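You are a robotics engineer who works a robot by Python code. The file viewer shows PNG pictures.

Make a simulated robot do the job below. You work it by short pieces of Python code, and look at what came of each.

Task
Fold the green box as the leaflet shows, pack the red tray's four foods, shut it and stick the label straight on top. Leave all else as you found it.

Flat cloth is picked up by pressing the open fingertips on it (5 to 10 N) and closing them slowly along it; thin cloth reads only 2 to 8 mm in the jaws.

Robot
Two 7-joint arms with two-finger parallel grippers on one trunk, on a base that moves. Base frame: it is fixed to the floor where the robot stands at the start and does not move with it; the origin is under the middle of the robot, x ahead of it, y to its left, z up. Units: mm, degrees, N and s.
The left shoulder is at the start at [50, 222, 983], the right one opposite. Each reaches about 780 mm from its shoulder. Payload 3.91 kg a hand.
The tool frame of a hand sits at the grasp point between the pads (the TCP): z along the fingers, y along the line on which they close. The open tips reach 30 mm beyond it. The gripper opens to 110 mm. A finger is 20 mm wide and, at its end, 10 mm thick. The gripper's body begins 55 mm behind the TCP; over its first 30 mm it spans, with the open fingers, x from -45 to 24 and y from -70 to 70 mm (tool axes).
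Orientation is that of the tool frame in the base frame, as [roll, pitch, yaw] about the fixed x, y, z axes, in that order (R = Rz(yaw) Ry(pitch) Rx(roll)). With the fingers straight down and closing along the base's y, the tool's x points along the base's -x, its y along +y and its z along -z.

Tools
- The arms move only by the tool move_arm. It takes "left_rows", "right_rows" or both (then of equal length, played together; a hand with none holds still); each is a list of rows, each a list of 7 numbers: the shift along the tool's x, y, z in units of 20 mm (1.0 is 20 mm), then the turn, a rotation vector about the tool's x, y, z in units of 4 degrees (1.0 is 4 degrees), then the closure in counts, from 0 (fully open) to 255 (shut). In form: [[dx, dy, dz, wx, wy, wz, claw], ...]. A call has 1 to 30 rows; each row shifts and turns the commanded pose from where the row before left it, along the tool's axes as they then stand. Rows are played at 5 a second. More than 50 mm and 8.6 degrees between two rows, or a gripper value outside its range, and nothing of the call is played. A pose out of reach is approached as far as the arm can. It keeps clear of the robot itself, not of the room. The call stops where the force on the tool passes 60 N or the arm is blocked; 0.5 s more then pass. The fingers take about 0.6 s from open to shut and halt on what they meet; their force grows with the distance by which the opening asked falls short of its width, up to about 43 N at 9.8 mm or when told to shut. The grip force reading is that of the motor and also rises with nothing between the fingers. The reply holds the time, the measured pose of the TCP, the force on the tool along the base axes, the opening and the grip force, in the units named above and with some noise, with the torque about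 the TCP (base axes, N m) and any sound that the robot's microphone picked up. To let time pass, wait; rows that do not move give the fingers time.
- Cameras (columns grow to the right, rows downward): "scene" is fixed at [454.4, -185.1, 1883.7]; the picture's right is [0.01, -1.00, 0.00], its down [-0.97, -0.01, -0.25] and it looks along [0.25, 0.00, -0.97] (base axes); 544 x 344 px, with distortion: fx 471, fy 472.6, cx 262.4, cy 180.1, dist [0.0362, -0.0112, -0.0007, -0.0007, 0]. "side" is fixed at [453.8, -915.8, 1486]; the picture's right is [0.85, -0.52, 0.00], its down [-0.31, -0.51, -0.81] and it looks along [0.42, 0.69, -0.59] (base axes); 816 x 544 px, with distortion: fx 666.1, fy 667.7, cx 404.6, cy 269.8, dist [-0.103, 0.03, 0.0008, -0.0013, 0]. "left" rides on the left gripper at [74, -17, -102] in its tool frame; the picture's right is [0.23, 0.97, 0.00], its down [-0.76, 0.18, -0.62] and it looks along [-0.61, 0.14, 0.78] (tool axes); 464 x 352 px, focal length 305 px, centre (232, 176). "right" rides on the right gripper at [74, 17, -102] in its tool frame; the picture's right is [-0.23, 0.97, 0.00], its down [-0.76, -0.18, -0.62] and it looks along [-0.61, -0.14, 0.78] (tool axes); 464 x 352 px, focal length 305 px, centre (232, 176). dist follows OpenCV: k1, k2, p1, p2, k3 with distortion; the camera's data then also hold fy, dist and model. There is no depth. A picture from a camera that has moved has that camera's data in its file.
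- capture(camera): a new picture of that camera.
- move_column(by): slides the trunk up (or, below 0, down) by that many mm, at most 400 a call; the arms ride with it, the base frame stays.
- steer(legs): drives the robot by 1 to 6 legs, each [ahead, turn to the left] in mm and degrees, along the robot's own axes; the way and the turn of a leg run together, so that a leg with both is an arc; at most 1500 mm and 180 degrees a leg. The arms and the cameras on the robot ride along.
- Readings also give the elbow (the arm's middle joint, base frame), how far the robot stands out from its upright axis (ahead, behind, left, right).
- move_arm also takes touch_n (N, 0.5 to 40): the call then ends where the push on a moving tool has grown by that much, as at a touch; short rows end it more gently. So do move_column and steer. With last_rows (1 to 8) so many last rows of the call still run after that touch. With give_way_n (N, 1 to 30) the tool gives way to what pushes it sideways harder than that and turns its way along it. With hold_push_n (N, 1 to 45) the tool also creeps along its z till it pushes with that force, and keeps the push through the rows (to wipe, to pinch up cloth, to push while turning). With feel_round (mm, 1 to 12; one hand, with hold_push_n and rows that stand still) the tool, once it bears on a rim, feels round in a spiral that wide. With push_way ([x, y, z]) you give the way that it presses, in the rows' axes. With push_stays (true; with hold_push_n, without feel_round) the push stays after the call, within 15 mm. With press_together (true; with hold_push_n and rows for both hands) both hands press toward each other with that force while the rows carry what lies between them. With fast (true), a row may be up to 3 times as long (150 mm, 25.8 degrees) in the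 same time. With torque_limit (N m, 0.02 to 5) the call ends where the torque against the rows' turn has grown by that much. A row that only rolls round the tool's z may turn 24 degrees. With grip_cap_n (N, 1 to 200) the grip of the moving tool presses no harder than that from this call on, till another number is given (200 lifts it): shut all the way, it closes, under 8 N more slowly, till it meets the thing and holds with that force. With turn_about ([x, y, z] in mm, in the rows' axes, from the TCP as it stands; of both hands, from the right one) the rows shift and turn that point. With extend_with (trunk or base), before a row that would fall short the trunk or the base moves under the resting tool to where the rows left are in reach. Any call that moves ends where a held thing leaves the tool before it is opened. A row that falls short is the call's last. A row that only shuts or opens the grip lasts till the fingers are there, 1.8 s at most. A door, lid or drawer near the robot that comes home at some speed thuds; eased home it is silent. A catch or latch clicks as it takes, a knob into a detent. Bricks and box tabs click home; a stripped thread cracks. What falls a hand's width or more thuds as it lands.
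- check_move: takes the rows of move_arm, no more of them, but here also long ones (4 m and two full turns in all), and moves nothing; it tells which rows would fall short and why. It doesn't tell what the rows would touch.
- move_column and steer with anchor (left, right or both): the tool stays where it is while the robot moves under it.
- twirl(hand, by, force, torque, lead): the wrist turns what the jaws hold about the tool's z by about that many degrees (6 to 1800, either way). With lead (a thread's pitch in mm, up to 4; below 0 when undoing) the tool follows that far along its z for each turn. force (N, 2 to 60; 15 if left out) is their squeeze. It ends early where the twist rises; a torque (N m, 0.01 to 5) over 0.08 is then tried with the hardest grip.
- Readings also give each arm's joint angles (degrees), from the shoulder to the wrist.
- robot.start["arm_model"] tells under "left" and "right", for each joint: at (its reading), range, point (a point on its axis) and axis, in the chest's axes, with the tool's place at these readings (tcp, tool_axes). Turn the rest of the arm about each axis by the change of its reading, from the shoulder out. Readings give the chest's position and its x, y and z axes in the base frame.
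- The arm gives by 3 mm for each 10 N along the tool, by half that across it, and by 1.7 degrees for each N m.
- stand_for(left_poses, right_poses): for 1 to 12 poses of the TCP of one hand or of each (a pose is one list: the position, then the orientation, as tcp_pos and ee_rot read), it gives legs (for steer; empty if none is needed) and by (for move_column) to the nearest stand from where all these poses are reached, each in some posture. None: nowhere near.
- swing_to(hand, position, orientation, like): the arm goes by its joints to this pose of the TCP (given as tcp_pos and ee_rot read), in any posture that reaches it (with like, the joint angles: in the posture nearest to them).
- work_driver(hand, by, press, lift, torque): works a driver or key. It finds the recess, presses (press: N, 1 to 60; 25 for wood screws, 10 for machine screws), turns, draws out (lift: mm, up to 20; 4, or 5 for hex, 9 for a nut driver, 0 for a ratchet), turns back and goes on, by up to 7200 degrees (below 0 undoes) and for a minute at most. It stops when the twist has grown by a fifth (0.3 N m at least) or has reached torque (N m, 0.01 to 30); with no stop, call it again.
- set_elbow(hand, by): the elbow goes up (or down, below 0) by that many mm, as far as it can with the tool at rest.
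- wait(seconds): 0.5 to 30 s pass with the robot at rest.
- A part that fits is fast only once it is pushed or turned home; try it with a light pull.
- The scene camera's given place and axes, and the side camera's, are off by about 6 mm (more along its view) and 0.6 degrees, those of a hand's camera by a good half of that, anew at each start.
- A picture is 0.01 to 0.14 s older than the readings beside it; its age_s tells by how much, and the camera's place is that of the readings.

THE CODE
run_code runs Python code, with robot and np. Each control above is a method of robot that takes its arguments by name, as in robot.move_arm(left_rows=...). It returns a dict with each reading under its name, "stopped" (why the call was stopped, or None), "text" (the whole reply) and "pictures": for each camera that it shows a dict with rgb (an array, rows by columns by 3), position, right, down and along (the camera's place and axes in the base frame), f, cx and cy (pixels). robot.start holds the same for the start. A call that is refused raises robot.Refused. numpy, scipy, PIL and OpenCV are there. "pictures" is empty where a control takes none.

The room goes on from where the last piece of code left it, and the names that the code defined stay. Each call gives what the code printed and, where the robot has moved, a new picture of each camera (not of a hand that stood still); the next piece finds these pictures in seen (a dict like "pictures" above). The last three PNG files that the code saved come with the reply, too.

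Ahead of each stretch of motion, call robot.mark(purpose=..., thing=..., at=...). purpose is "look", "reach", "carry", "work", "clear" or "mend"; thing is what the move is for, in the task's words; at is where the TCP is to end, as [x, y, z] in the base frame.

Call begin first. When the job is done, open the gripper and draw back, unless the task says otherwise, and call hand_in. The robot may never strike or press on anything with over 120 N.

Request:
begin()

```text
The code runs in /workdir/runs/start0.
time_s: 0.0
left_tcp_pos: [365.5, 171.6, 1053.0]
left_ee_rot: [-180.0, 0.1, -179.9]
left_wrist_force: [0.5, 0.0, -0.7]
left_moment: [-0.01, 0.0, -0.01]
left_gripper_width: 110.0
left_finger_force: 0.1
left_joint angles: [121.6, 40.7, -79.5, 98.7, -59.0, 115.2, -112.5]
left_elbow: [251.2, 400.6, 1109.1]
right_tcp_pos: [474.8, -130.0, 1046.7]
right_ee_rot: [180.0, 0.0, -180.0]
right_wrist_force: [0.9, 0.4, 0.0]
right_moment: [0.0, -0.01, -0.02]
right_gripper_width: 109.9
right_finger_force: 0.1
right_joint angles: [115.9, 23.4, -81.4, 69.9, -72.6, 115.2, -127.7]
right_elbow: [301.2, -324.1, 1109.0]
trunk travel left (down, up): [-225.0, 257.0]
robot x, y, heading: [3.6, -4.4, -0.1]
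stands out: [522.0, 293.0, 468.0, 390.0]
chest position: [0.5, 0.1, 983.0]
chest axes: [[1.0, 0.0, 0.0], [0.0, 1.0, 0.0], [0.0, 0.0, 1.0]]
at 0 s; pictures: scene, right, left, side
```

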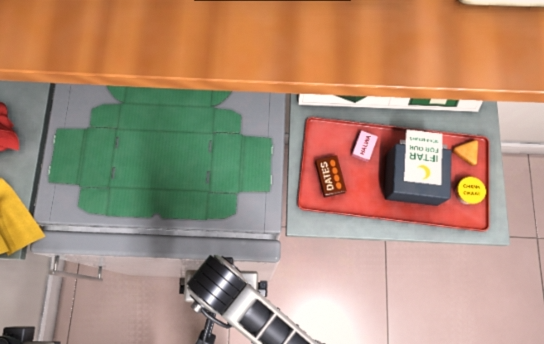

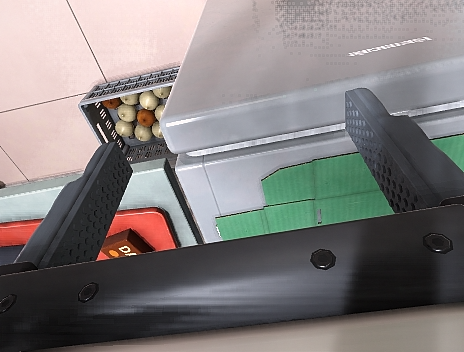

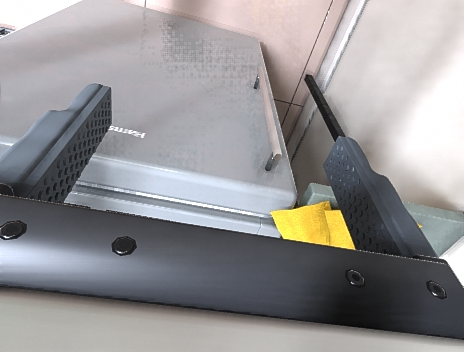

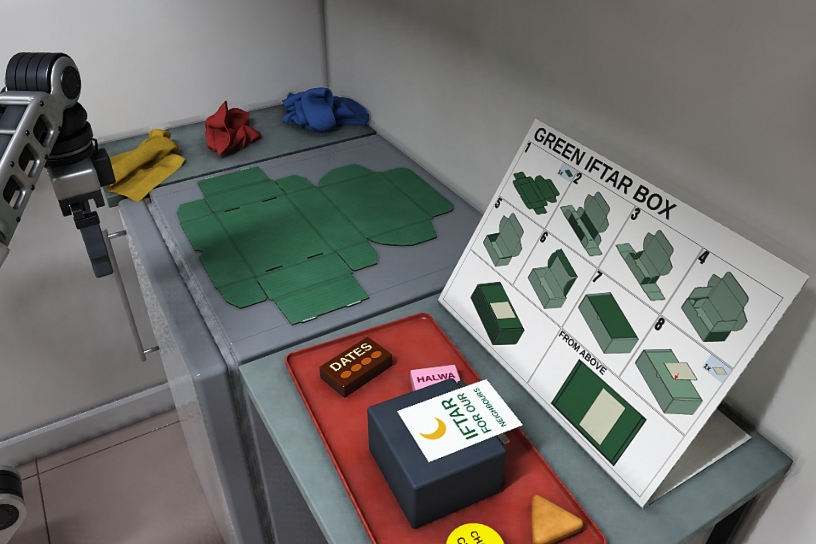

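```python
import cv2, json
from PIL import Image
print(robot.start.keys())
for k,v in robot.start.items():
    if k not in ('pictures',): print(k, v if k!='text' else '')
P=robot.start['pictures']
for k,v in P.items():
    print(k,{a:(b if a!='rgb' else b.shape) for a,b in v.items()})
def up(img,box,s,name):
    x0,y0,x1,y1=box
    im=Image.fromarray(img[y0:y1,x0:x1]).resize(((x1-x0)*s,(y1-y0)*s),Image.BICUBIC); im.save(name)
up(P['side']['rgb'],(430,110,816,510),3,'leaf.png')
up(P['side']['rgb'],(160,140,470,340),4,'blank.png')
up(P['scene']['rgb'],(20,70,300,250),4,'blank2.png')
```

```text
dict_keys(['stopped', 'text', 'time_s', 'left_tcp_pos', 'left_ee_rot', 'left_wrist_force', 'left_moment', 'left_gripper_width', 'left_finger_force', 'left_joint angles', 'left_elbow', 'right_tcp_pos', 'right_ee_rot', 'right_wrist_force', 'right_moment', 'right_gripper_width', 'right_finger_force', 'right_joint angles', 'right_elbow', 'trunk travel left (down, up)', 'robot x, y, heading', 'stands out', 'chest position', 'chest axes', 'pictures', 'arm_model'])
stopped None
text 
time_s 0.0
left_tcp_pos [365.5, 171.6, 1053.0]
left_ee_rot [-180.0, 0.1, -179.9]
left_wrist_force [0.5, 0.0, -0.7]
left_moment [-0.01, 0.0, -0.01]
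left_gripper_width 110.0
left_finger_force 0.1
left_joint angles [121.6, 40.7, -79.5, 98.7, -59.0, 115.2, -112.5]
left_elbow [251.2, 400.6, 1109.1]
right_tcp_pos [474.8, -130.0, 1046.7]
right_ee_rot [180.0, 0.0, -180.0]
right_wrist_force [0.9, 0.4, 0.0]
right_moment [0.0, -0.01, -0.02]
right_gripper_width 109.9
right_finger_force 0.1
right_joint angles [115.9, 23.4, -81.4, 69.9, -72.6, 115.2, -127.7]
right_elbow [301.2, -324.1, 1109.0]
trunk travel left (down, up) [-225.0, 257.0]
robot x, y, heading [3.6, -4.4, -0.1]
stands out [522.0, 293.0, 468.0, 390.0]
chest position [0.5, 0.1, 983.0]
chest axes [[1.0, 0.0, 0.0], [0.0, 1.0, 0.0], [0.0, 0.0, 1.0]]
arm_model {'left': {'at': [121.64, 40.72, -79.48, 98.72, -58.95, 115.16, -112.54], 'range': [[-66.0, 170.0], [-23.0, 147.0], [-147.0, 147.0], [2.0, 144.0], [-164.0, 164.0], [-115.0, 115.0], [-172.0, 172.0]], 'point': [[50.0, 157.8, 0.0], [50.0, 222.2, 0.0], [107.6, 280.5, 35.5], [251.0, 401.5, 128.2], [297.2, 335.1, 176.8], [365.2, 171.5, 260.2], [365.2, 171.5, 205.2]], 'axis': [[0.0, -1.0, 0.0], [-0.5246, 0.0, 0.8514], [-0.6453, -0.6523, -0.3976], [0.6172, -0.1384, -0.7746], [-0.3472, 0.8355, -0.4259], [0.9232, 0.3842, 0.0011], [-0.0013, 0.0004, 1.0]], 'slides': [False, False, False, False, False, False, False], 'tcp': [365.4, 171.4, 70.2], 'tool_axes': [[-1.0, -0.001, -0.0013], [-0.001, 1.0, -0.0004], [0.0013, -0.0004, -1.0]]}, 'right': {'at': [115.86, 23.36, -81.37, 69.87, -72.61, 115.16, -127.74], 'range': [[-66.0, 170.0], [-23.0, 147.0], [-147.0, 147.0], [2.0, 144.0], [-164.0, 164.0], [-115.0, 115.0], [-172.0, 172.0]], 'point': [[50.0, -157.8, 0.0], [50.0, -222.2, 0.0], [123.7, -257.6, 35.8], [301.6, -322.1, 125.3], [366.2, -269.8, 169.9], [474.7, -129.7, 253.2], [474.7, -129.7, 198.2]], 'axis': [[0.0, -1.0, 0.0], [0.4362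, 0.0, -0.8998], [0.826, -0.3966, 0.4005], [-0.4848, -0.1378, 0.8637], [0.554, 0.7157, 0.4252], [-0.7907, 0.6122, -0.0001], [0.0001, 0.0, -1.0]], 'slides': [False, False, False, False, False, False, False], 'tcp': [474.7, -129.7, 63.2], 'tool_axes': [[-1.0, 0.0001, -0.0001], [0.0001, 1.0, 0.0], [0.0001, 0.0, -1.0]]}}
scene {'position': array([ 454.4, -185.1, 1883.7]), 'right': array([ 0.0139, -0.9999,  0.    ]), 'down': array([-0.9678, -0.0135, -0.2513]), 'along': array([ 0.2513,  0.0035, -0.9679]), 'f': 471.0, 'cx': 262.4, 'cy': 180.1, 'fy': 472.6, 'dist': array([ 0.0362, -0.0112, -0.0007, -0.0007,  0.    ]), 'model': 'radial', 'age_s': 0.086, 'rgb': (344, 544, 3)}
right {'position': array([ 401.3, -113.7, 1147.7]), 'right': array([2.262e-01, 9.740e-01, 3.000e-04]), 'down': array([ 0.7624, -0.1773,  0.6224]), 'along': array([ 0.6063, -0.1406, -0.7827]), 'f': 305.1, 'cx': 232.0, 'cy': 176.0, 'age_s': 0.09, 'rgb': (352, 464, 3)}
left {'position': array([ 291.1,  155.1, 1154.9]), 'right': array([-2.301e-01,  9.731e-01, -6.000e-04]), 'down': array([0.7611, 0.1804, 0.6231]), 'along': array([ 0.6065,  0.1428, -0.7822]), 'f': 305.1, 'cx': 232.0, 'cy': 176.0, 'age_s': 0.087, 'rgb': (352, 464, 3)}
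side {'position': array([ 453.8, -915.8, 1486. ]), 'right': array([ 0.8512, -0.5248,  0.    ]), 'down': array([-0.3114, -0.5051, -0.805 ]), 'along': array([ 0.4224,  0.6852, -0.5933]), 'f': 666.1, 'cx': 404.6, 'cy': 269.8, 'fy': 667.7, 'dist': array([-0.103 ,  0.03  ,  0.0008, -0.0013,  0.    ]), 'model': 'radial', 'age_s': 0.111, 'rgb': (544, 816, 3)}
at 0 s; pictures: leaf.png, blank.png, blank2.png
```

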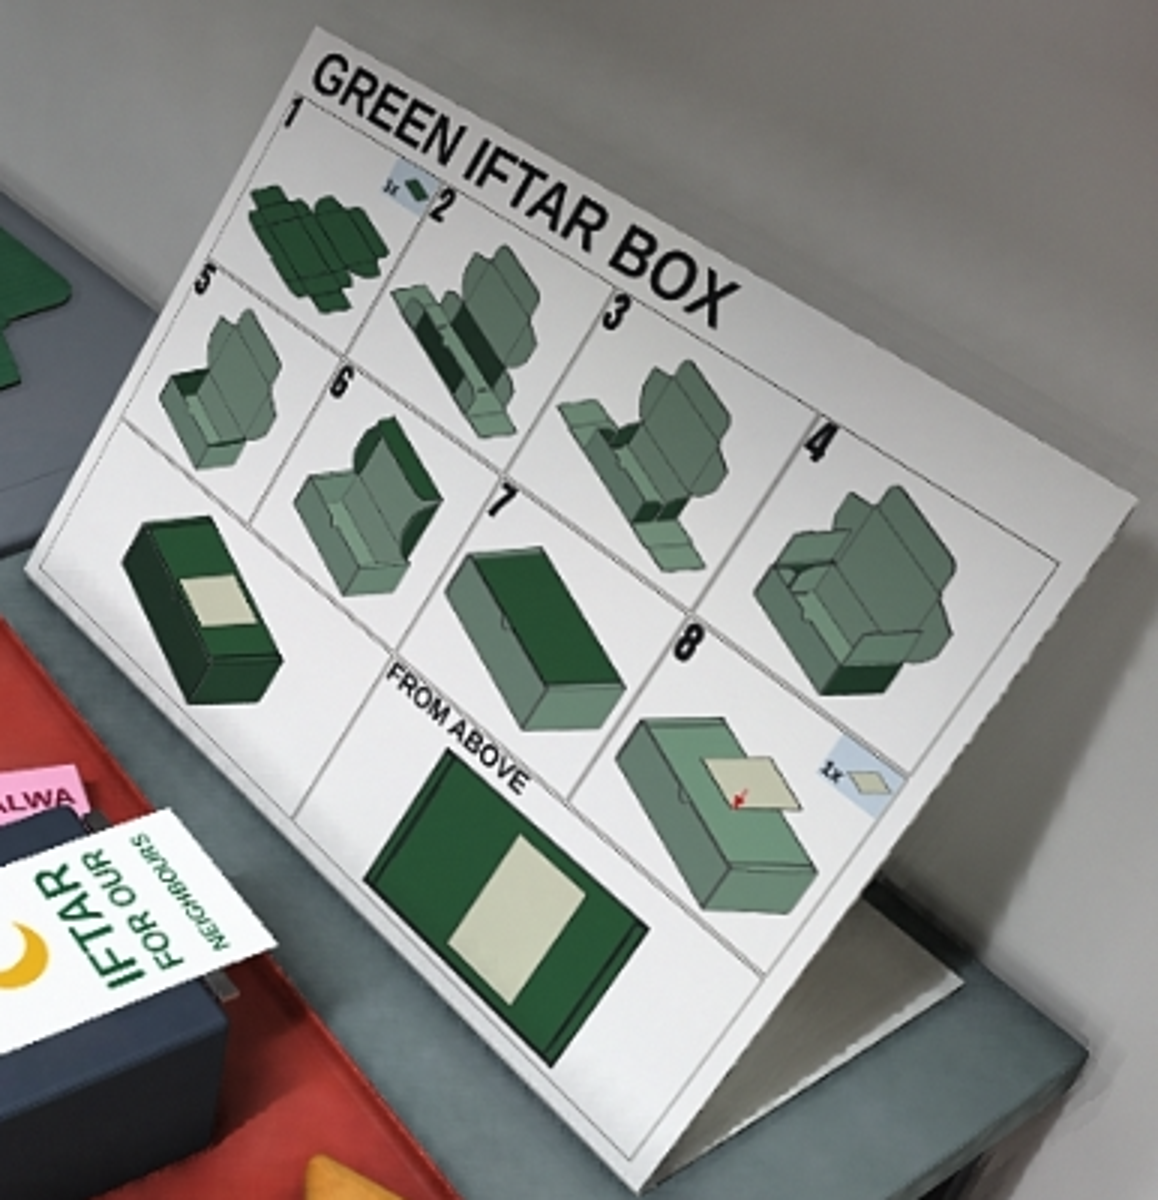

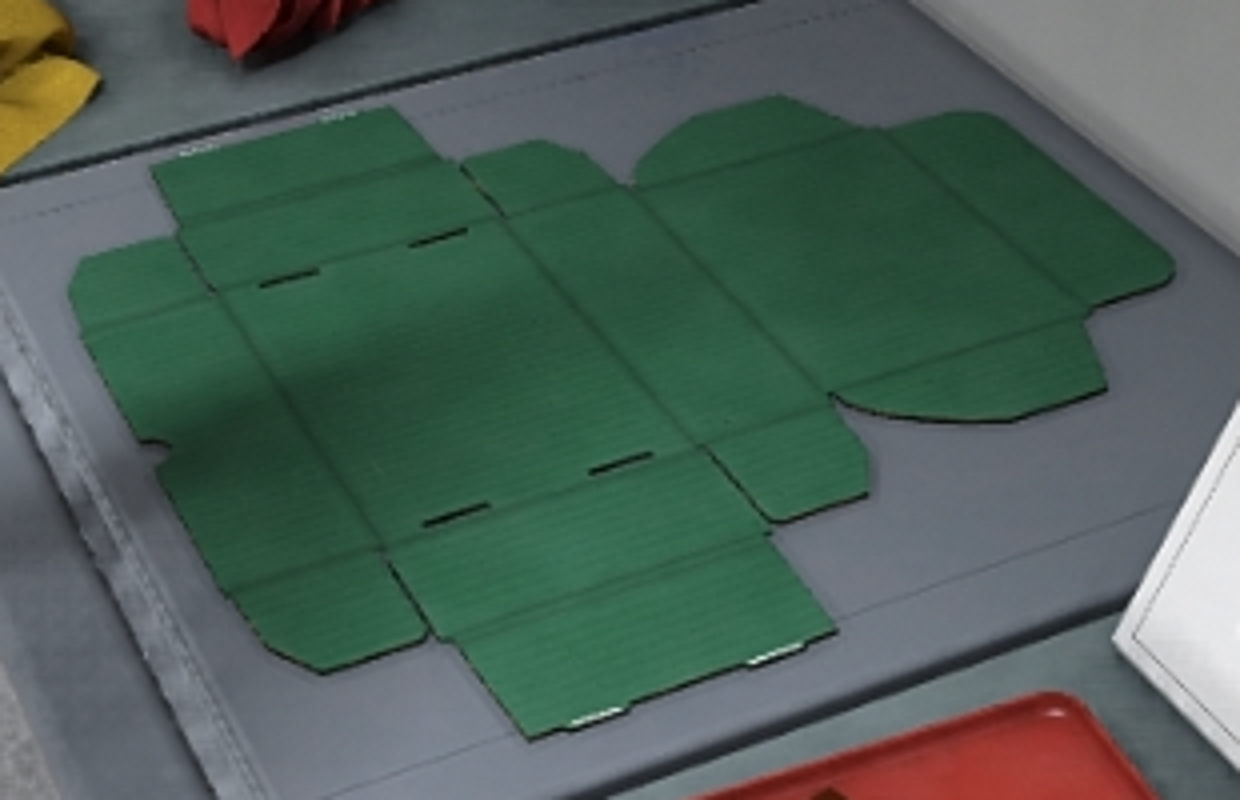

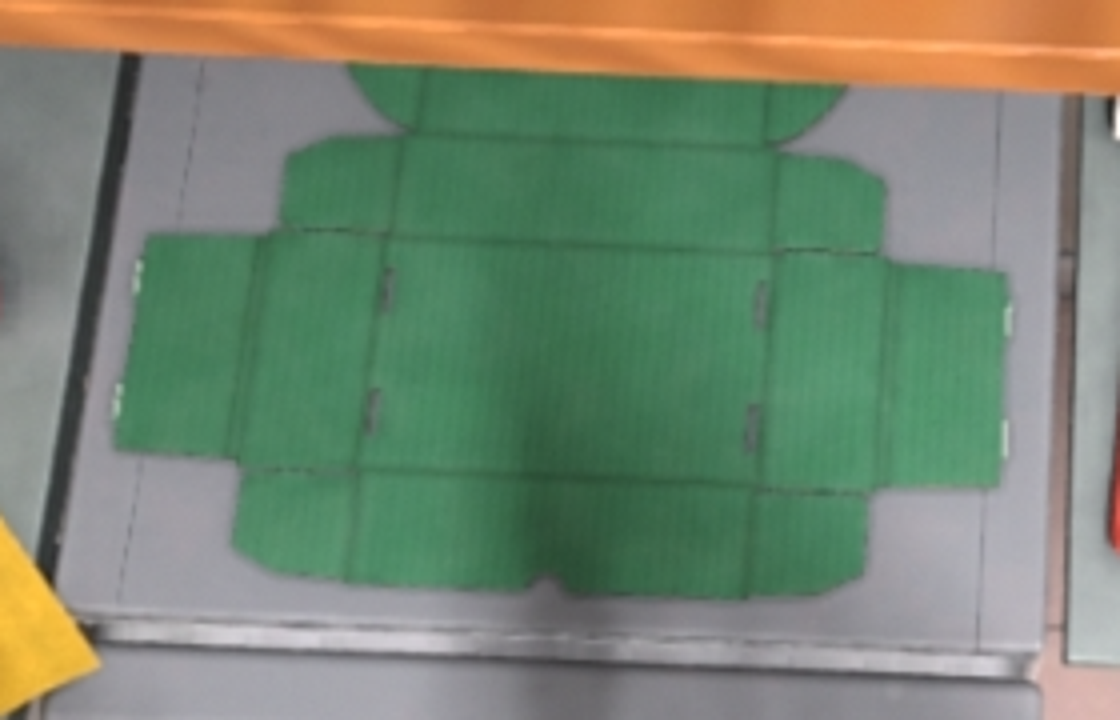

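```python
from scipy.spatial.transform import Rotation as Rot
def K_of(c): return np.array([[c['f'],0,c['cx']],[0,c.get('fy',c['f']),c['cy']],[0,0,1.]])
def D_of(c): return np.array(c['dist'],float) if 'dist' in c else np.zeros(5)
def R_of(c):
    R=np.array([c['right'],c['down'],c['along']],float); u,s,vt=np.linalg.svd(R); return u@vt
def ray(c,uv):
    p=cv2.undistortPoints(np.array([[uv]],float),K_of(c),D_of(c))[0,0]
    d=R_of(c).T@np.array([p[0],p[1],1.]); return d/np.linalg.norm(d)
def proj(c,X):
    X=np.atleast_2d(np.array(X,float)); R=R_of(c)
    Xc=(X-np.array(c['position']))@R.T
    return cv2.projectPoints(Xc,np.zeros(3),np.zeros(3),K_of(c),D_of(c))[0][:,0]
def onz(c,uv,z):
    d=ray(c,uv); o=np.array(c['position']); return o+d*(z-o[2])/d[2]
def tri(*obs):
    A=np.zeros((3,3)); b=np.zeros(3)
    for c,uv in obs:
        d=ray(c,uv); M=np.eye(3)-np.outer(d,d); A+=M; b+=M@np.array(c['position'])
    X=np.linalg.solve(A,b)
    return X,[float(np.linalg.norm(np.cross(ray(c,uv),X-np.array(c['position'])))) for c,uv in obs]
def cap(cam,n=1):
    ims=[]
    for i in range(n):
        r=robot.capture(camera=cam); c=r['pictures'][cam]; ims.append(c['rgb'].astype(float))
    c=dict(c); c['rgb']=np.clip(np.mean(ims,0)+.5,0,255).astype(np.uint8); return c
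side0=cap('side',8); scene0=cap('scene',8)
src=np.float32([[430+317/3,110+27/3],[430+1138/3,110+499/3],[430+640/3,110+1190/3],[430+25/3,110+570/3]])
Wd,Hd=1600,1200
Hm=cv2.getPerspectiveTransform(src,np.float32([[0,0],[Wd,0],[Wd,Hd],[0,Hd]]))
Image.fromarray(cv2.warpPerspective(side0['rgb'],Hm,(Wd,Hd),flags=cv2.INTER_LANCZOS4)).save('leaf.png')
up(side0['rgb'],(270,300,620,544),4,'tray.png')
up(scene0['rgb'],(280,80,520,250),5,'tray2.png')
```

```text
at 0 s; pictures: leaf.png, tray.png, tray2.png
```

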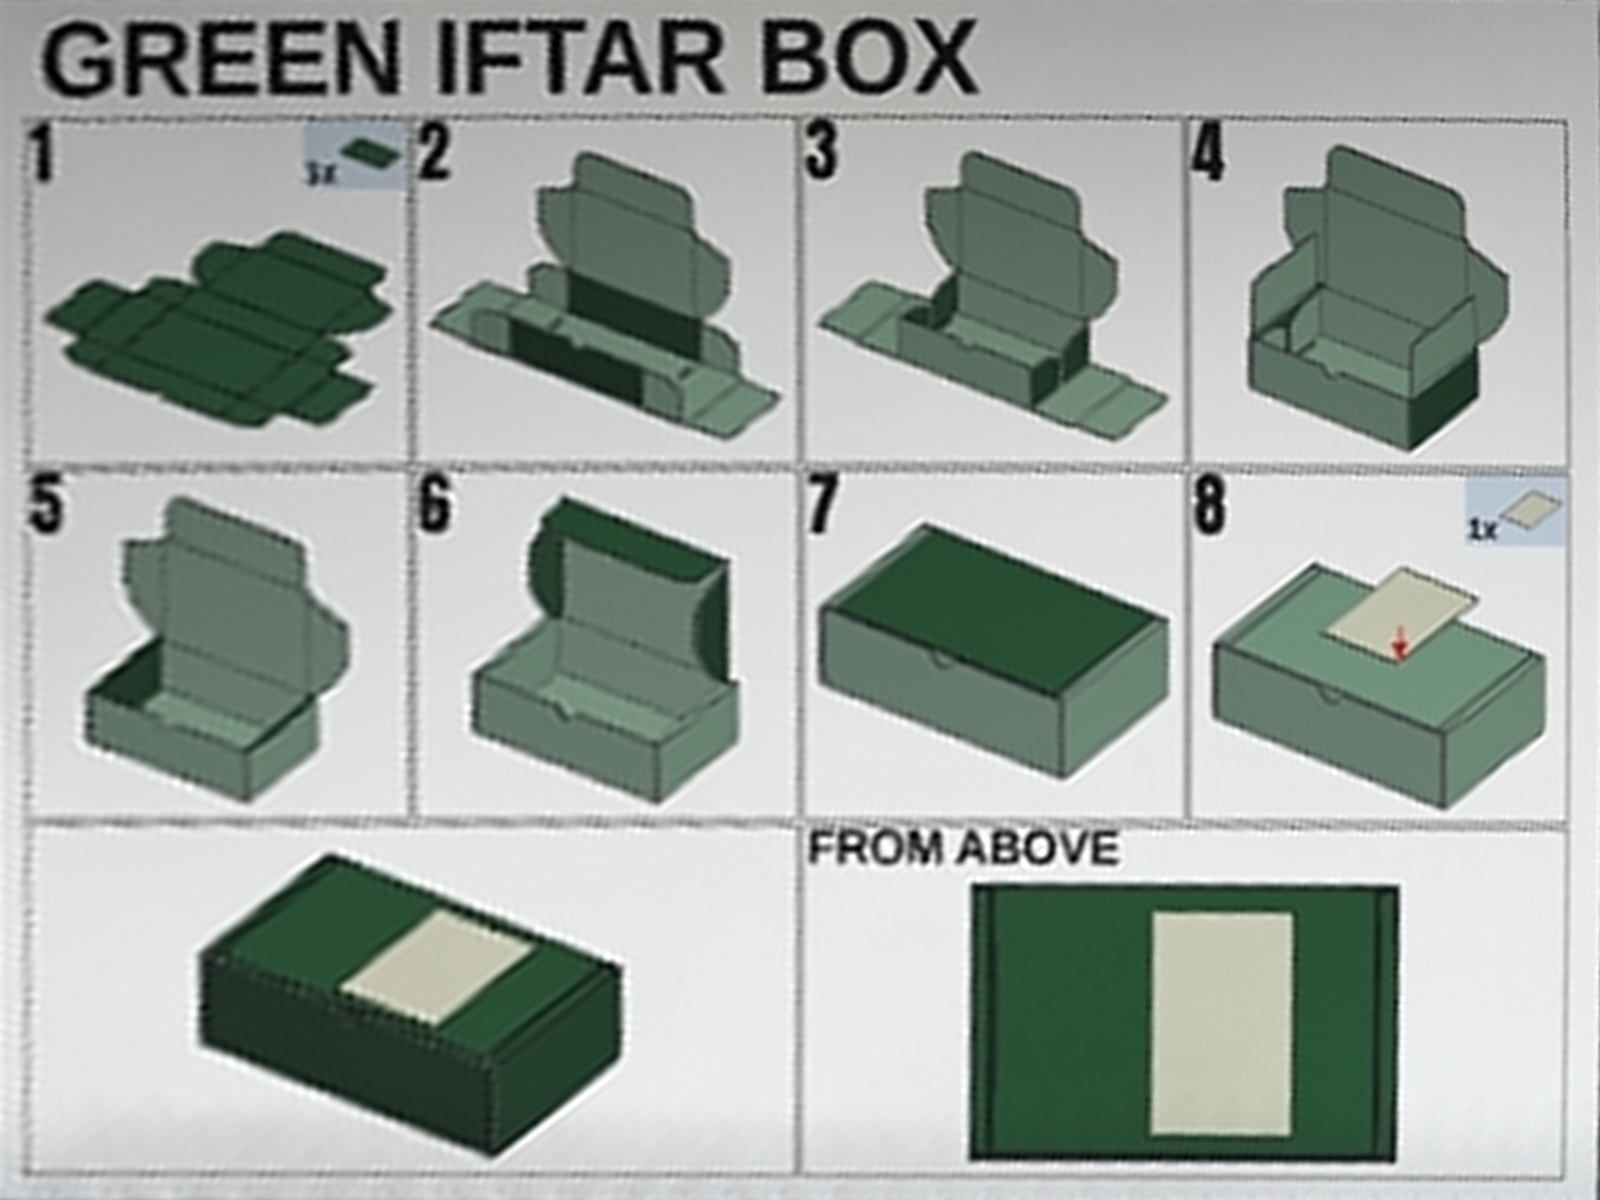

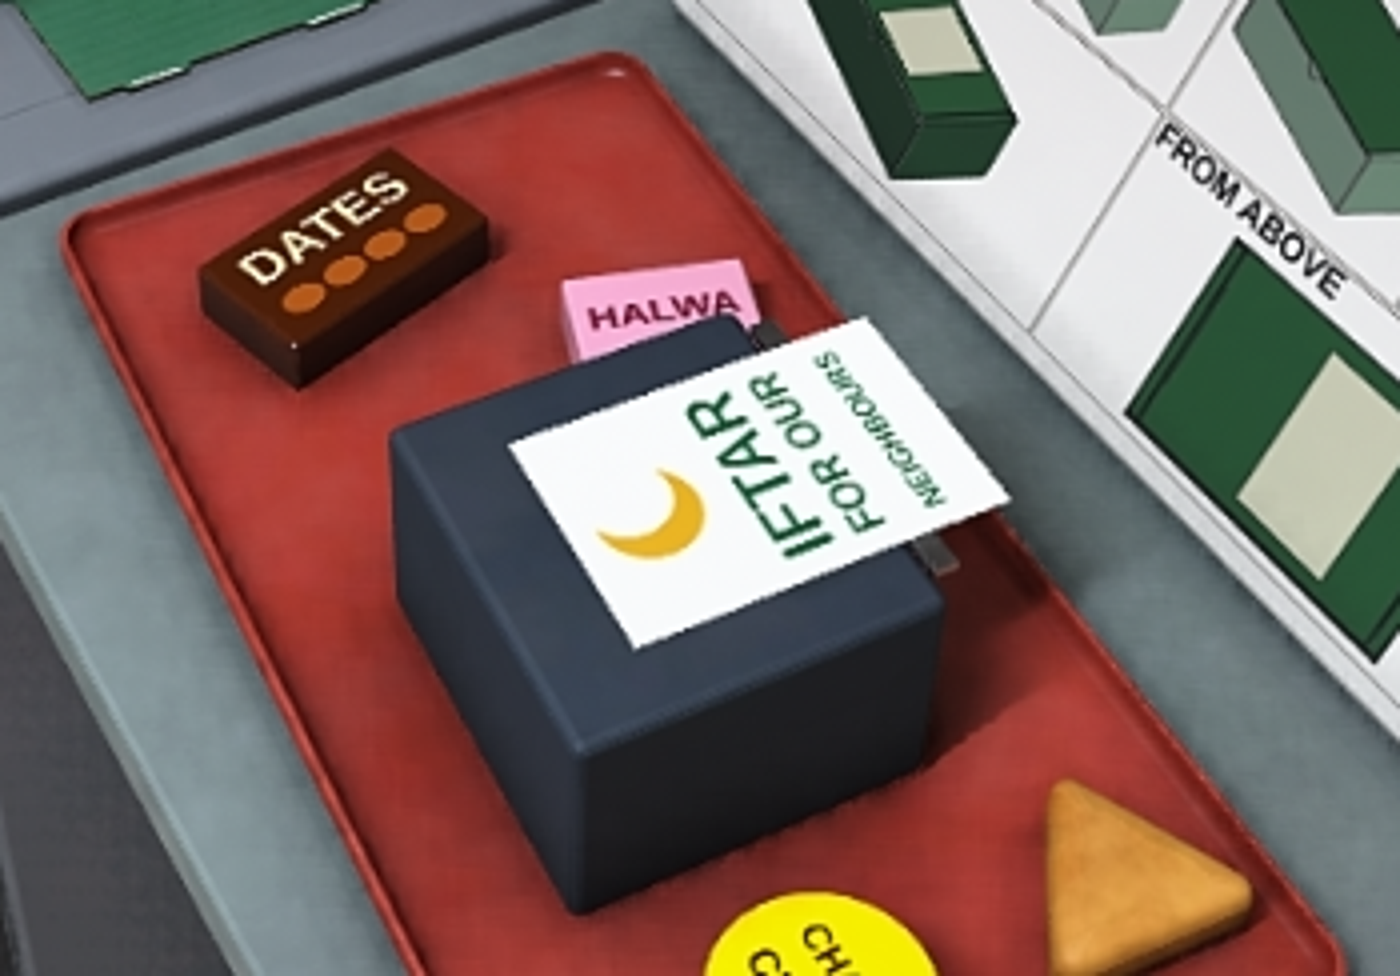

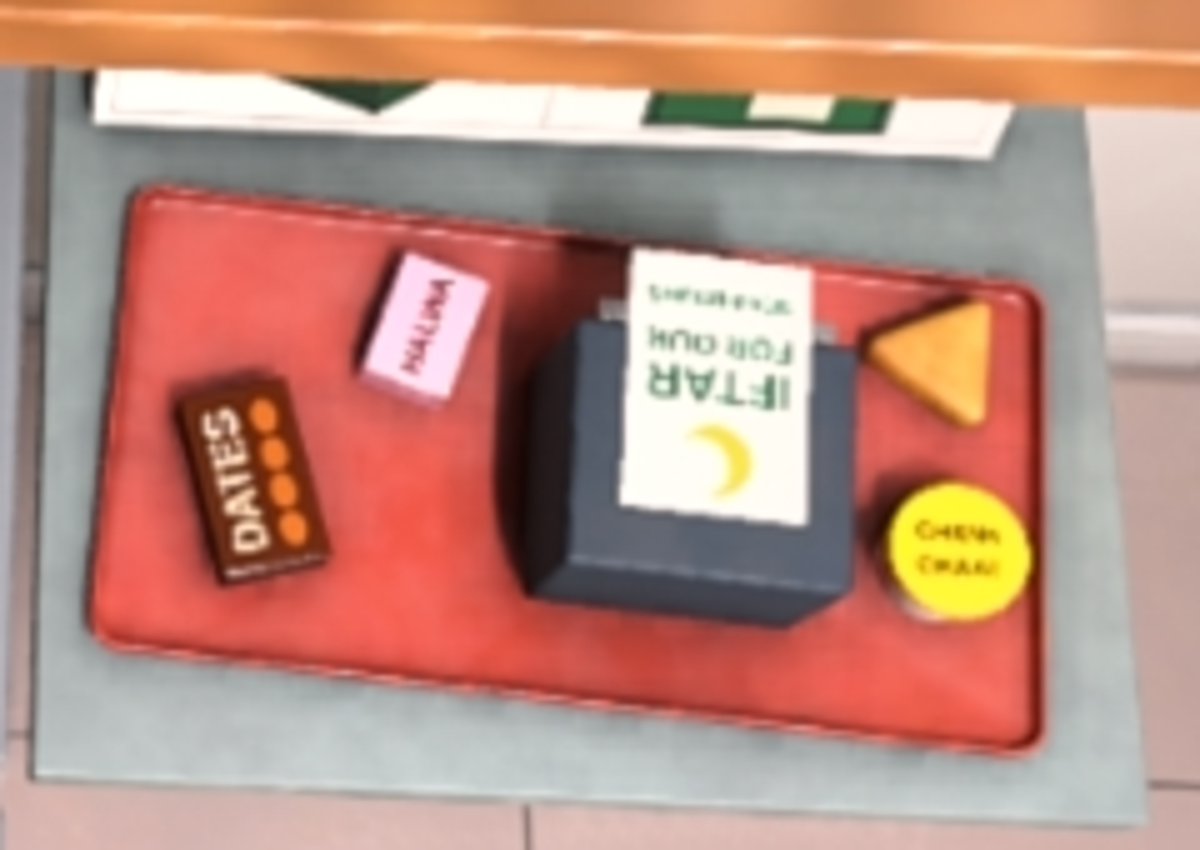

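```python
S=lambda u,v:(160+u/4,140+v/4)
C=lambda u,v:(20+u/4,70+v/4)
pts={'R_tip_front':(S(530,741),C(998,487)),'R_tip_back':(S(838,630),C(1006,272)),'L_tip_front':(S(150,166),C(113,449)),'L_tip_back':(S(391,106),C(147,236)),
'base_FR':(S(385,550),C(755,487)),'base_BR':(S(700,446),C(773,251)),'base_FL':(S(218,292),C(357,468)),'base_BL':(S(503,215),C(390,235)),
'lidhinge_R':(S(833,395),C(775,148)),'lidhinge_L':(S(632,187),C(408,133)),'notch':(S(166,448),C(548,577)),
'slotRF':(S(457,514),C(752,428)),'slotRB':(S(621,463),C(762,305)),'slotLF':(S(289,278),C(373,412)),'slotLB':(S(438,238),C(387,290))}
for k,(a,b) in pts.items():
    X,e=tri((side0,a),(scene0,b)); print(k,X.round(1),np.round(e,1))
S2=lambda u,v:(270+u/4,300+v/4)
C2=lambda u,v:(280+u/5,80+v/5)
pts2={'lab_FL':(S2(508,444),C2(620,506)),'lab_FR':(S2(635,650),C2(808,526)),'lab_BL':(S2(866,316),C2(632,250)),'lab_BR':(S2(1013,500),C2(812,267)),
'disp_FR_top':(S2(582,752),C2(850,588)),'disp_FR_bot':(S2(580,914),C2(790,628)),'disp_FL_top':(S2(392,434),C2(568,558)),'disp_BR_top':(S2(943,600),C2(856,349)),
'dates_FL':(S2(200,272),C2(226,572)),'dates_FR':(S2(295,346),C2(330,552)),'dates_BR':(S2(488,218),C2(287,376)),'dates_BL':(S2(390,148),C2(188,394)),
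'halwa_FL':(S2(562,281),C2(362,370)),'halwa_BL':(S2(741,260),C2(408,250)),'tray_FL':(S2(62,225),C2(90,640)),'tray_BL':(S2(625,52),C2(137,185)),
'leaf_BL':((430+25/3,110+570/3),C2(94,124)),'leaf_BR':((430+640/3,110+1190/3),C2(992,158))}
for k,(a,b) in pts2.items():
    X,e=tri((side0,a),(scene0,b)); print(k,X.round(1),np.round(e,1))
```

```text
R_tip_front [ 700.3 -198.1  838.1] [1.5 1.5]
R_tip_back [ 829.  -201.5  838.8] [1.3 1.3]
L_tip_front [714.3 304.3 840.2] [0.9 0.9]
L_tip_back [842.8 301.3 839.1] [0.9 0.9]
base_FR [698.  -59.7 838.3] [1.2 1.2]
base_BR [838.9 -64.6 840.9] [1. 1.]
base_FL [704.5 165.7 841.4] [0.5 0.5]
base_BL [845.1 159.4 841.9] [1.2 1.2]
lidhinge_R [903.3 -63.7 843.2] [1.7 1.7]
lidhinge_L [911.3 155.3 839.2] [1.9 1.9]
notch [643.6  53.4 841.9] [0.7 0.7]
slotRF [731.4 -56.9 841.9] [0.9 0.9]
slotRB [804.8 -59.6 842. ] [0.5 0.5]
slotLF [737.3 159.7 841.5] [0.4 0.4]
slotLB [811.4 158.8 840.2] [0.7 0.7]
lab_FL [ 709.3 -481.4  917.3] [2.3 2.3]
lab_FR [ 701.2 -559.4  917.6] [1.8 1.8]
lab_BL [ 824.7 -494.1  916.5] [2.7 2.7]
lab_BR [ 817.6 -571.4  915.8] [2.3 2.3]
disp_FR_top [ 675.1 -576.1  913.4] [1.2 1.2]
disp_FR_bot [ 673.7 -577.   841.5] [2.2 2.2]
disp_FL_top [ 685.9 -458.8  914.4] [1. 1.]
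disp_BR_top [ 780.7 -587.5  914.7] [2. 2.]
dates_FL [ 689.  -321.5  861.4] [0. 0.]
dates_FR [ 699.3 -368.   861.9] [0.7 0.7]
dates_BR [ 781.  -350.9  863.2] [1.1 1.1]
dates_BL [ 769.9 -305.4  865.6] [0. 0.]
halwa_FL [ 786.9 -386.1  859.4] [2.5 2.5]
halwa_BL [ 844.  -409.   859.3] [1.4 1.4]
tray_FL [ 662.  -262.2  846.7] [1.6 1.6]
tray_BL [ 879.4 -285.5  845.6] [0.9 0.9]
leaf_BL [ 912.9 -266.   841.9] [2.2 2.2]
leaf_BR [ 902.7 -690.9  840.4] [3.9 3.9]
at 0 s; pictures: none, as the robot has not moved
```

```python
def ortho(c,z,xr,yr,s=2,grid=50,name=None):
    # up = +x, left=+y
    xs=np.arange(xr[1],xr[0],-1/s); ys=np.arange(yr[1],yr[0],-1/s)
    XX,YY=np.meshgrid(xs,ys,indexing='ij')
    Pp=np.stack([XX.ravel(),YY.ravel(),np.full(XX.size,z)],1)
    R=R_of(c); Xc=(Pp-np.array(c['position']))@R.T
    x=Xc[:,0]/Xc[:,2]; y=Xc[:,1]/Xc[:,2]; k1,k2,p1,p2,k3=D_of(c); r2=x*x+y*y
    f=1+k1*r2+k2*r2*r2
    xd=x*f+2*p1*x*y+p2*(r2+2*x*x); yd=y*f+p1*(r2+2*y*y)+2*p2*x*y
    K=K_of(c); u=K[0,0]*xd+K[0,2]-.5; v=K[1,1]*yd+K[1,2]-.5
    u[Xc[:,2]<=1]=-100
    im=cv2.remap(c['rgb'],u.reshape(XX.shape).astype(np.float32),v.reshape(XX.shape).astype(np.float32),cv2.INTER_CUBIC)
    im=np.ascontiguousarray(im)
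    if grid:
        for gx in range(int(np.ceil(xr[0]/grid))*grid,int(xr[1])+1,grid):
            r=int(round((xr[1]-gx)*s)); cv2.putText(im,str(gx),(2,r+4),0,.45,(255,255,0),1)
            for gy in range(int(np.ceil(yr[0]/grid))*grid,int(yr[1])+1,grid):
                cc=int(round((yr[1]-gy)*s)); cv2.drawMarker(im,(cc,r),(255,255,0),cv2.MARKER_CROSS,7,1)
        for gy in range(int(np.ceil(yr[0]/grid))*grid,int(yr[1])+1,grid):
            cc=int(round((yr[1]-gy)*s)); cv2.putText(im,str(gy),(cc-12,12),0,.45,(255,255,0),1)
    if name: Image.fromarray(im).save(name)
    return im
ortho(side0,840.5,(540,1200),(-290,400),2,name='o1.png')
ortho(scene0,840.5,(540,1000),(-290,400),2,name='o2.png');
```

```text
at 0 s; pictures: o1.png, o2.png
```

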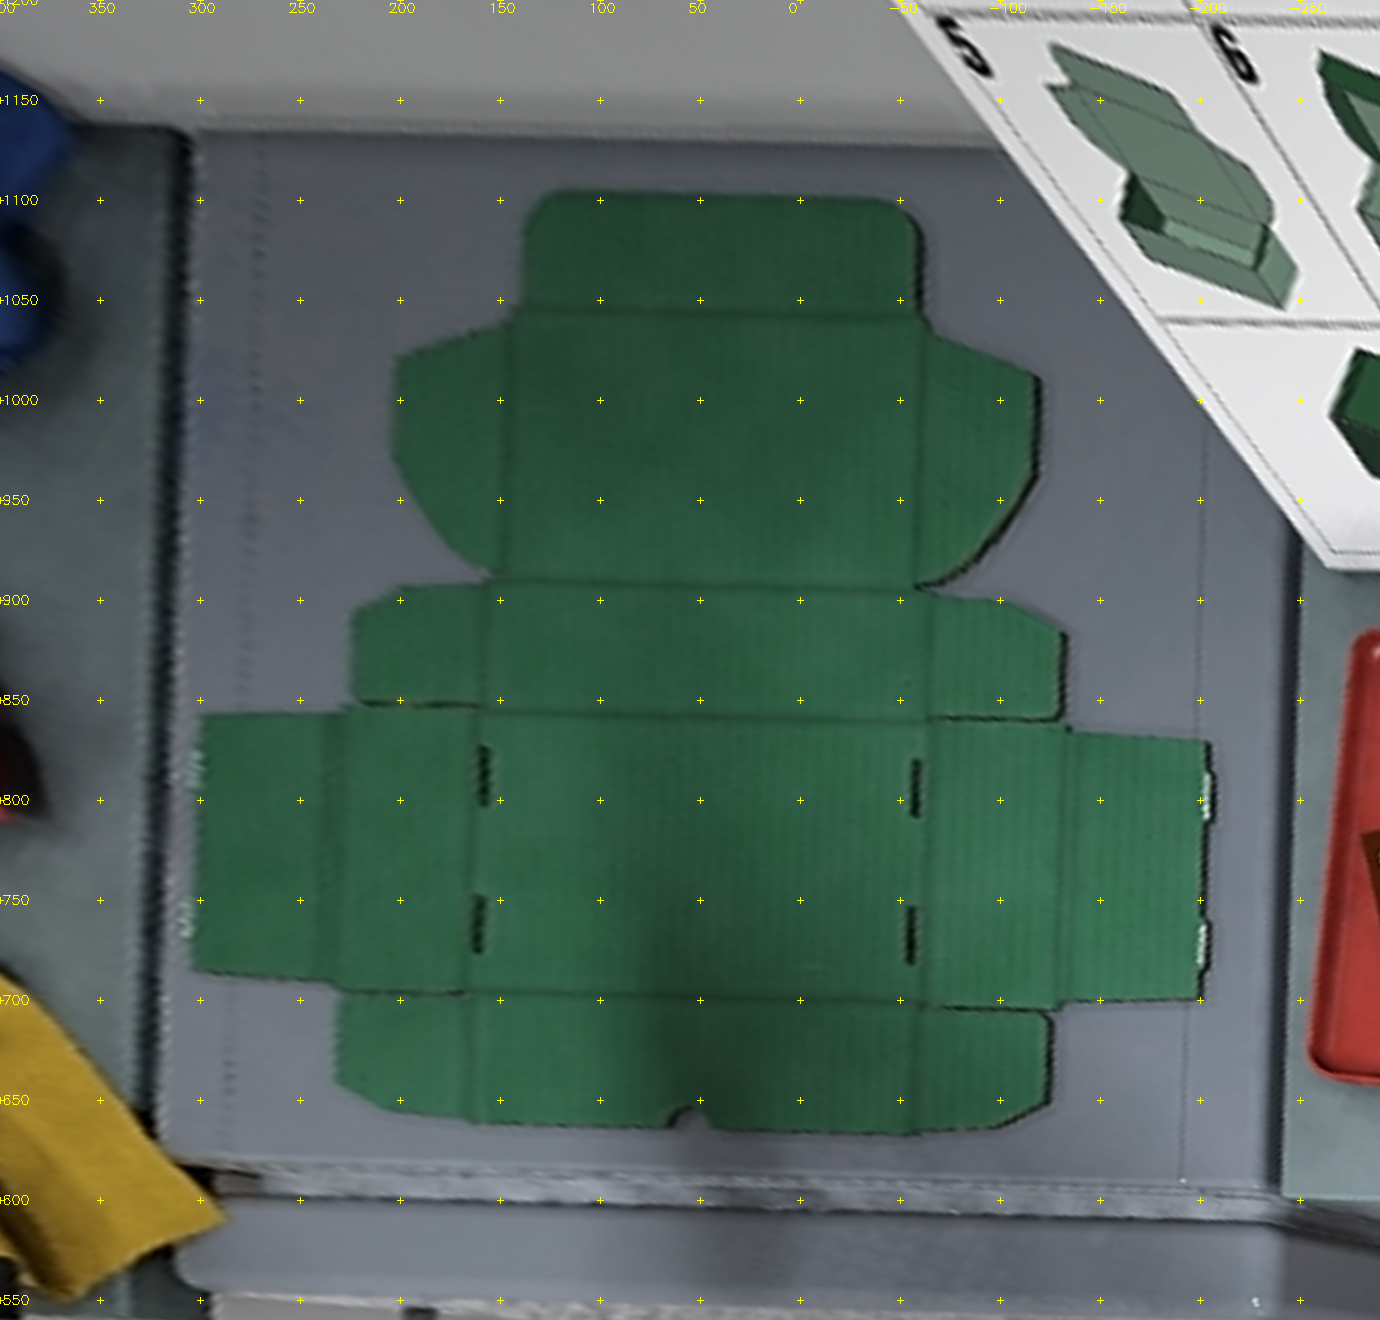

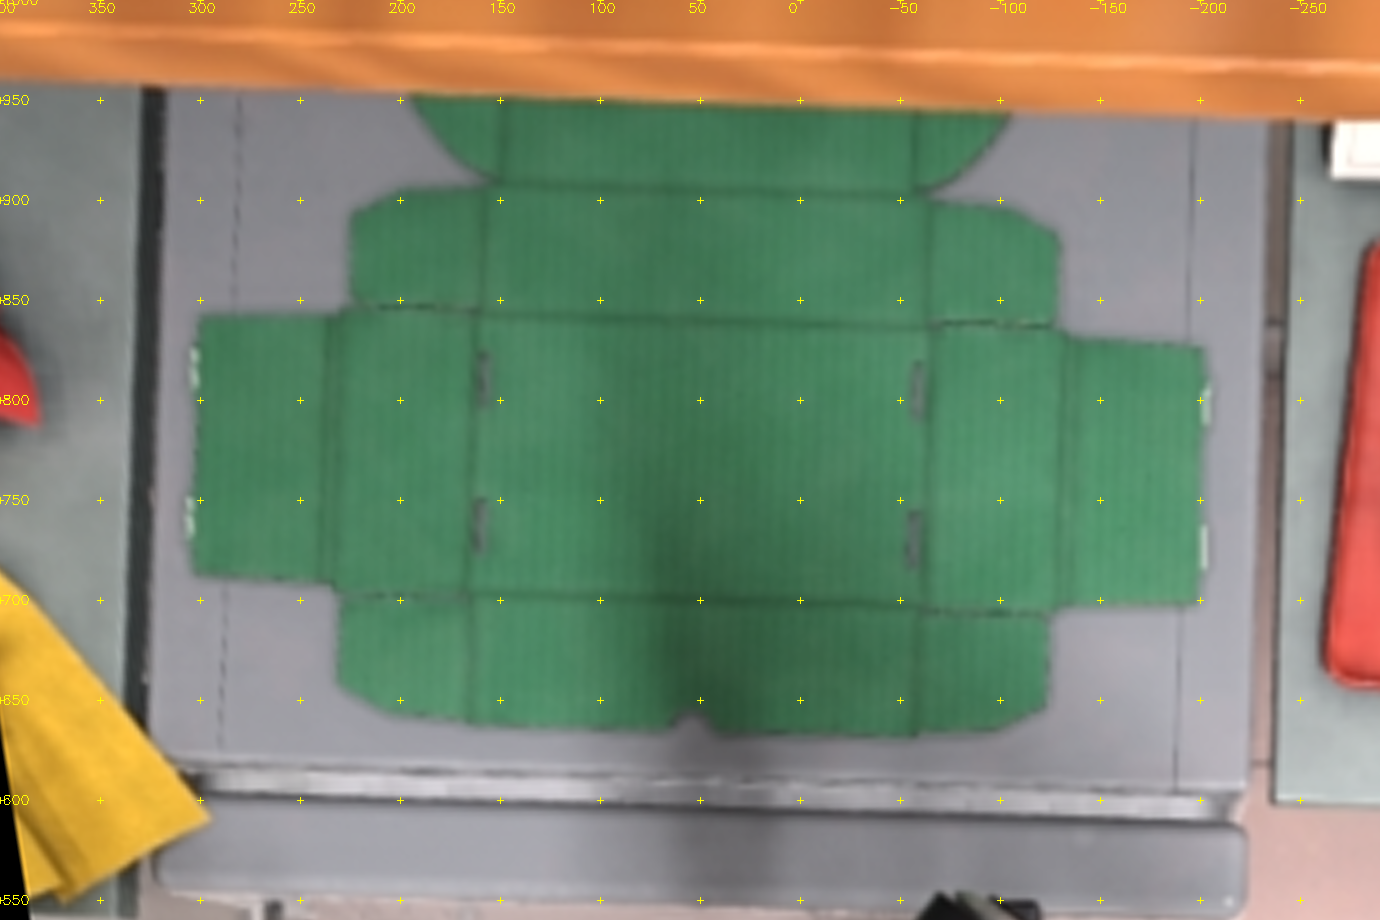

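```python
AM=robot.start['arm_model']
def fk(hand,q,full=False):
    m=AM[hand]; R=np.eye(3); t=np.zeros(3); pts=[]; axs=[]
    for i in range(7):
        p=R@np.array(m['point'][i])+t; a=R@np.array(m['axis'][i]); a/=np.linalg.norm(a)
        pts.append(p); axs.append(a)
        Ri=Rot.from_rotvec(a*np.radians(q[i]-m['at'][i])).as_matrix()
        R=Ri@R; t=Ri@(t-p)+p
    T=np.array(m['tool_axes']).T
    tcp=R@np.array(m['tcp'])+t
    return (tcp,R@T,np.array(pts),np.array(axs)) if full else (tcp,R@T)
for hand in ('left','right'):
    _,_,pp,_=fk(hand,AM[hand]['at'],True); print(np.linalg.norm(pp[3]-pp[1]),np.linalg.norm(pp[5]-pp[3]))
    best=max((np.linalg.norm(fk(hand,AM[hand]['at'][:3]+[e]+AM[hand]['at'][4:],True)[2][5]-pp[1]),e) for e in range(2,144,2)); print(best)
for L,R_ in [([[770,80,870,180,0,180]],[[770,-80,870,180,0,180]]),([[850,120,870,180,0,180]],[[850,-120,870,180,0,180]]),([[900,200,870,180,0,180]],[[900,-200,870,180,0,180]]),([[1000,200,870,180,0,180]],[[1000,-200,870,180,0,180]])]:
    try: print(robot.stand_for(left_poses=L,right_poses=R_)['text'])
    except Exception as e: print('ERR',e)
# shelf edge: lowest height at which it would stay out of the side picture
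for z in range(1100,1600,50):
    vis=[]
    for u,v in [(0,81),(100,84),(200,88),(300,92),(400,96),(540,101)]:
        X=onz(scene0,(u,v),z); p=proj(side0,X)[0]; vis.append((int(p[0]),int(p[1])))
    print(z,X.round(),vis)
# fridge handle, door
print(tri((side0,(145,357)),(scene0,(100,278))), tri((side0,(107,236)),(scene0,(52,272))))
up(side0['rgb'],(0,40,260,420),3,'a.png'); up(P['right']['rgb'],(0,0,464,352),3,'b.png'); up(scene0['rgb'],(20,200,340,344),4,'c.png')
```

```text
298.3030841275363 288.73108596062184
(np.float64(587.0333795515575), 8)
298.2996144818159 288.68630033307784
(np.float64(586.9851590463129), 8)
legs: [[225.0, 0.0]]
by: 100.0
legs: None
by: None
legs: None
by: None
legs: None
by: None
1100 [ 809. -674. 1100.] [(237, 44), (273, 73), (317, 109), (375, 158), (453, 224), (615, 363)]
1150 [ 787. -642. 1150.] [(227, 24), (260, 49), (302, 81), (356, 124), (428, 182), (579, 305)]
1200 [ 764. -611. 1200.] [(215, 1), (246, 22), (285, 50), (334, 87), (401, 137), (540, 243)]
1250 [ 741. -580. 1250.] [(201, -24), (230, -6), (266, 17), (311, 48), (372, 89), (496, 176)]
1300 [ 719. -549. 1300.] [(187, -52), (213, -38), (245, -19), (286, 4), (340, 37), (450, 104)]
1350 [ 696. -518. 1350.] [(170, -84), (194, -73), (223, -59), (259, -42), (306, -19), (400, 28)]
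1400 [ 673. -487. 1400.] [(152, -119), (173, -112), (198, -104), (229, -93), (268, -79), (347, -51)]
1450 [ 651. -455. 1450.] [(131, -159), (149, -157), (170, -154), (196, -150), (228, -144), (291, -134)]
1500 [ 628. -424. 1500.] [(107, -205), (122, -207), (139, -209), (159, -212), (185, -215), (232, -221)]
1550 [ 605. -393. 1550.] [(79, -259), (91, -265), (104, -272), (119, -281), (137, -292), (170, -312)]
(array([519.37791573, 294.23005944, 460.46584644]), [0.7070282014051932, 0.7070282014048718]) (array([518.20193806, 295.56212795, 782.7708068 ]), [0.6558474338005392, 0.6558474338004564])
at 0 s; pictures: scene, side, a.png, b.png, c.png
```

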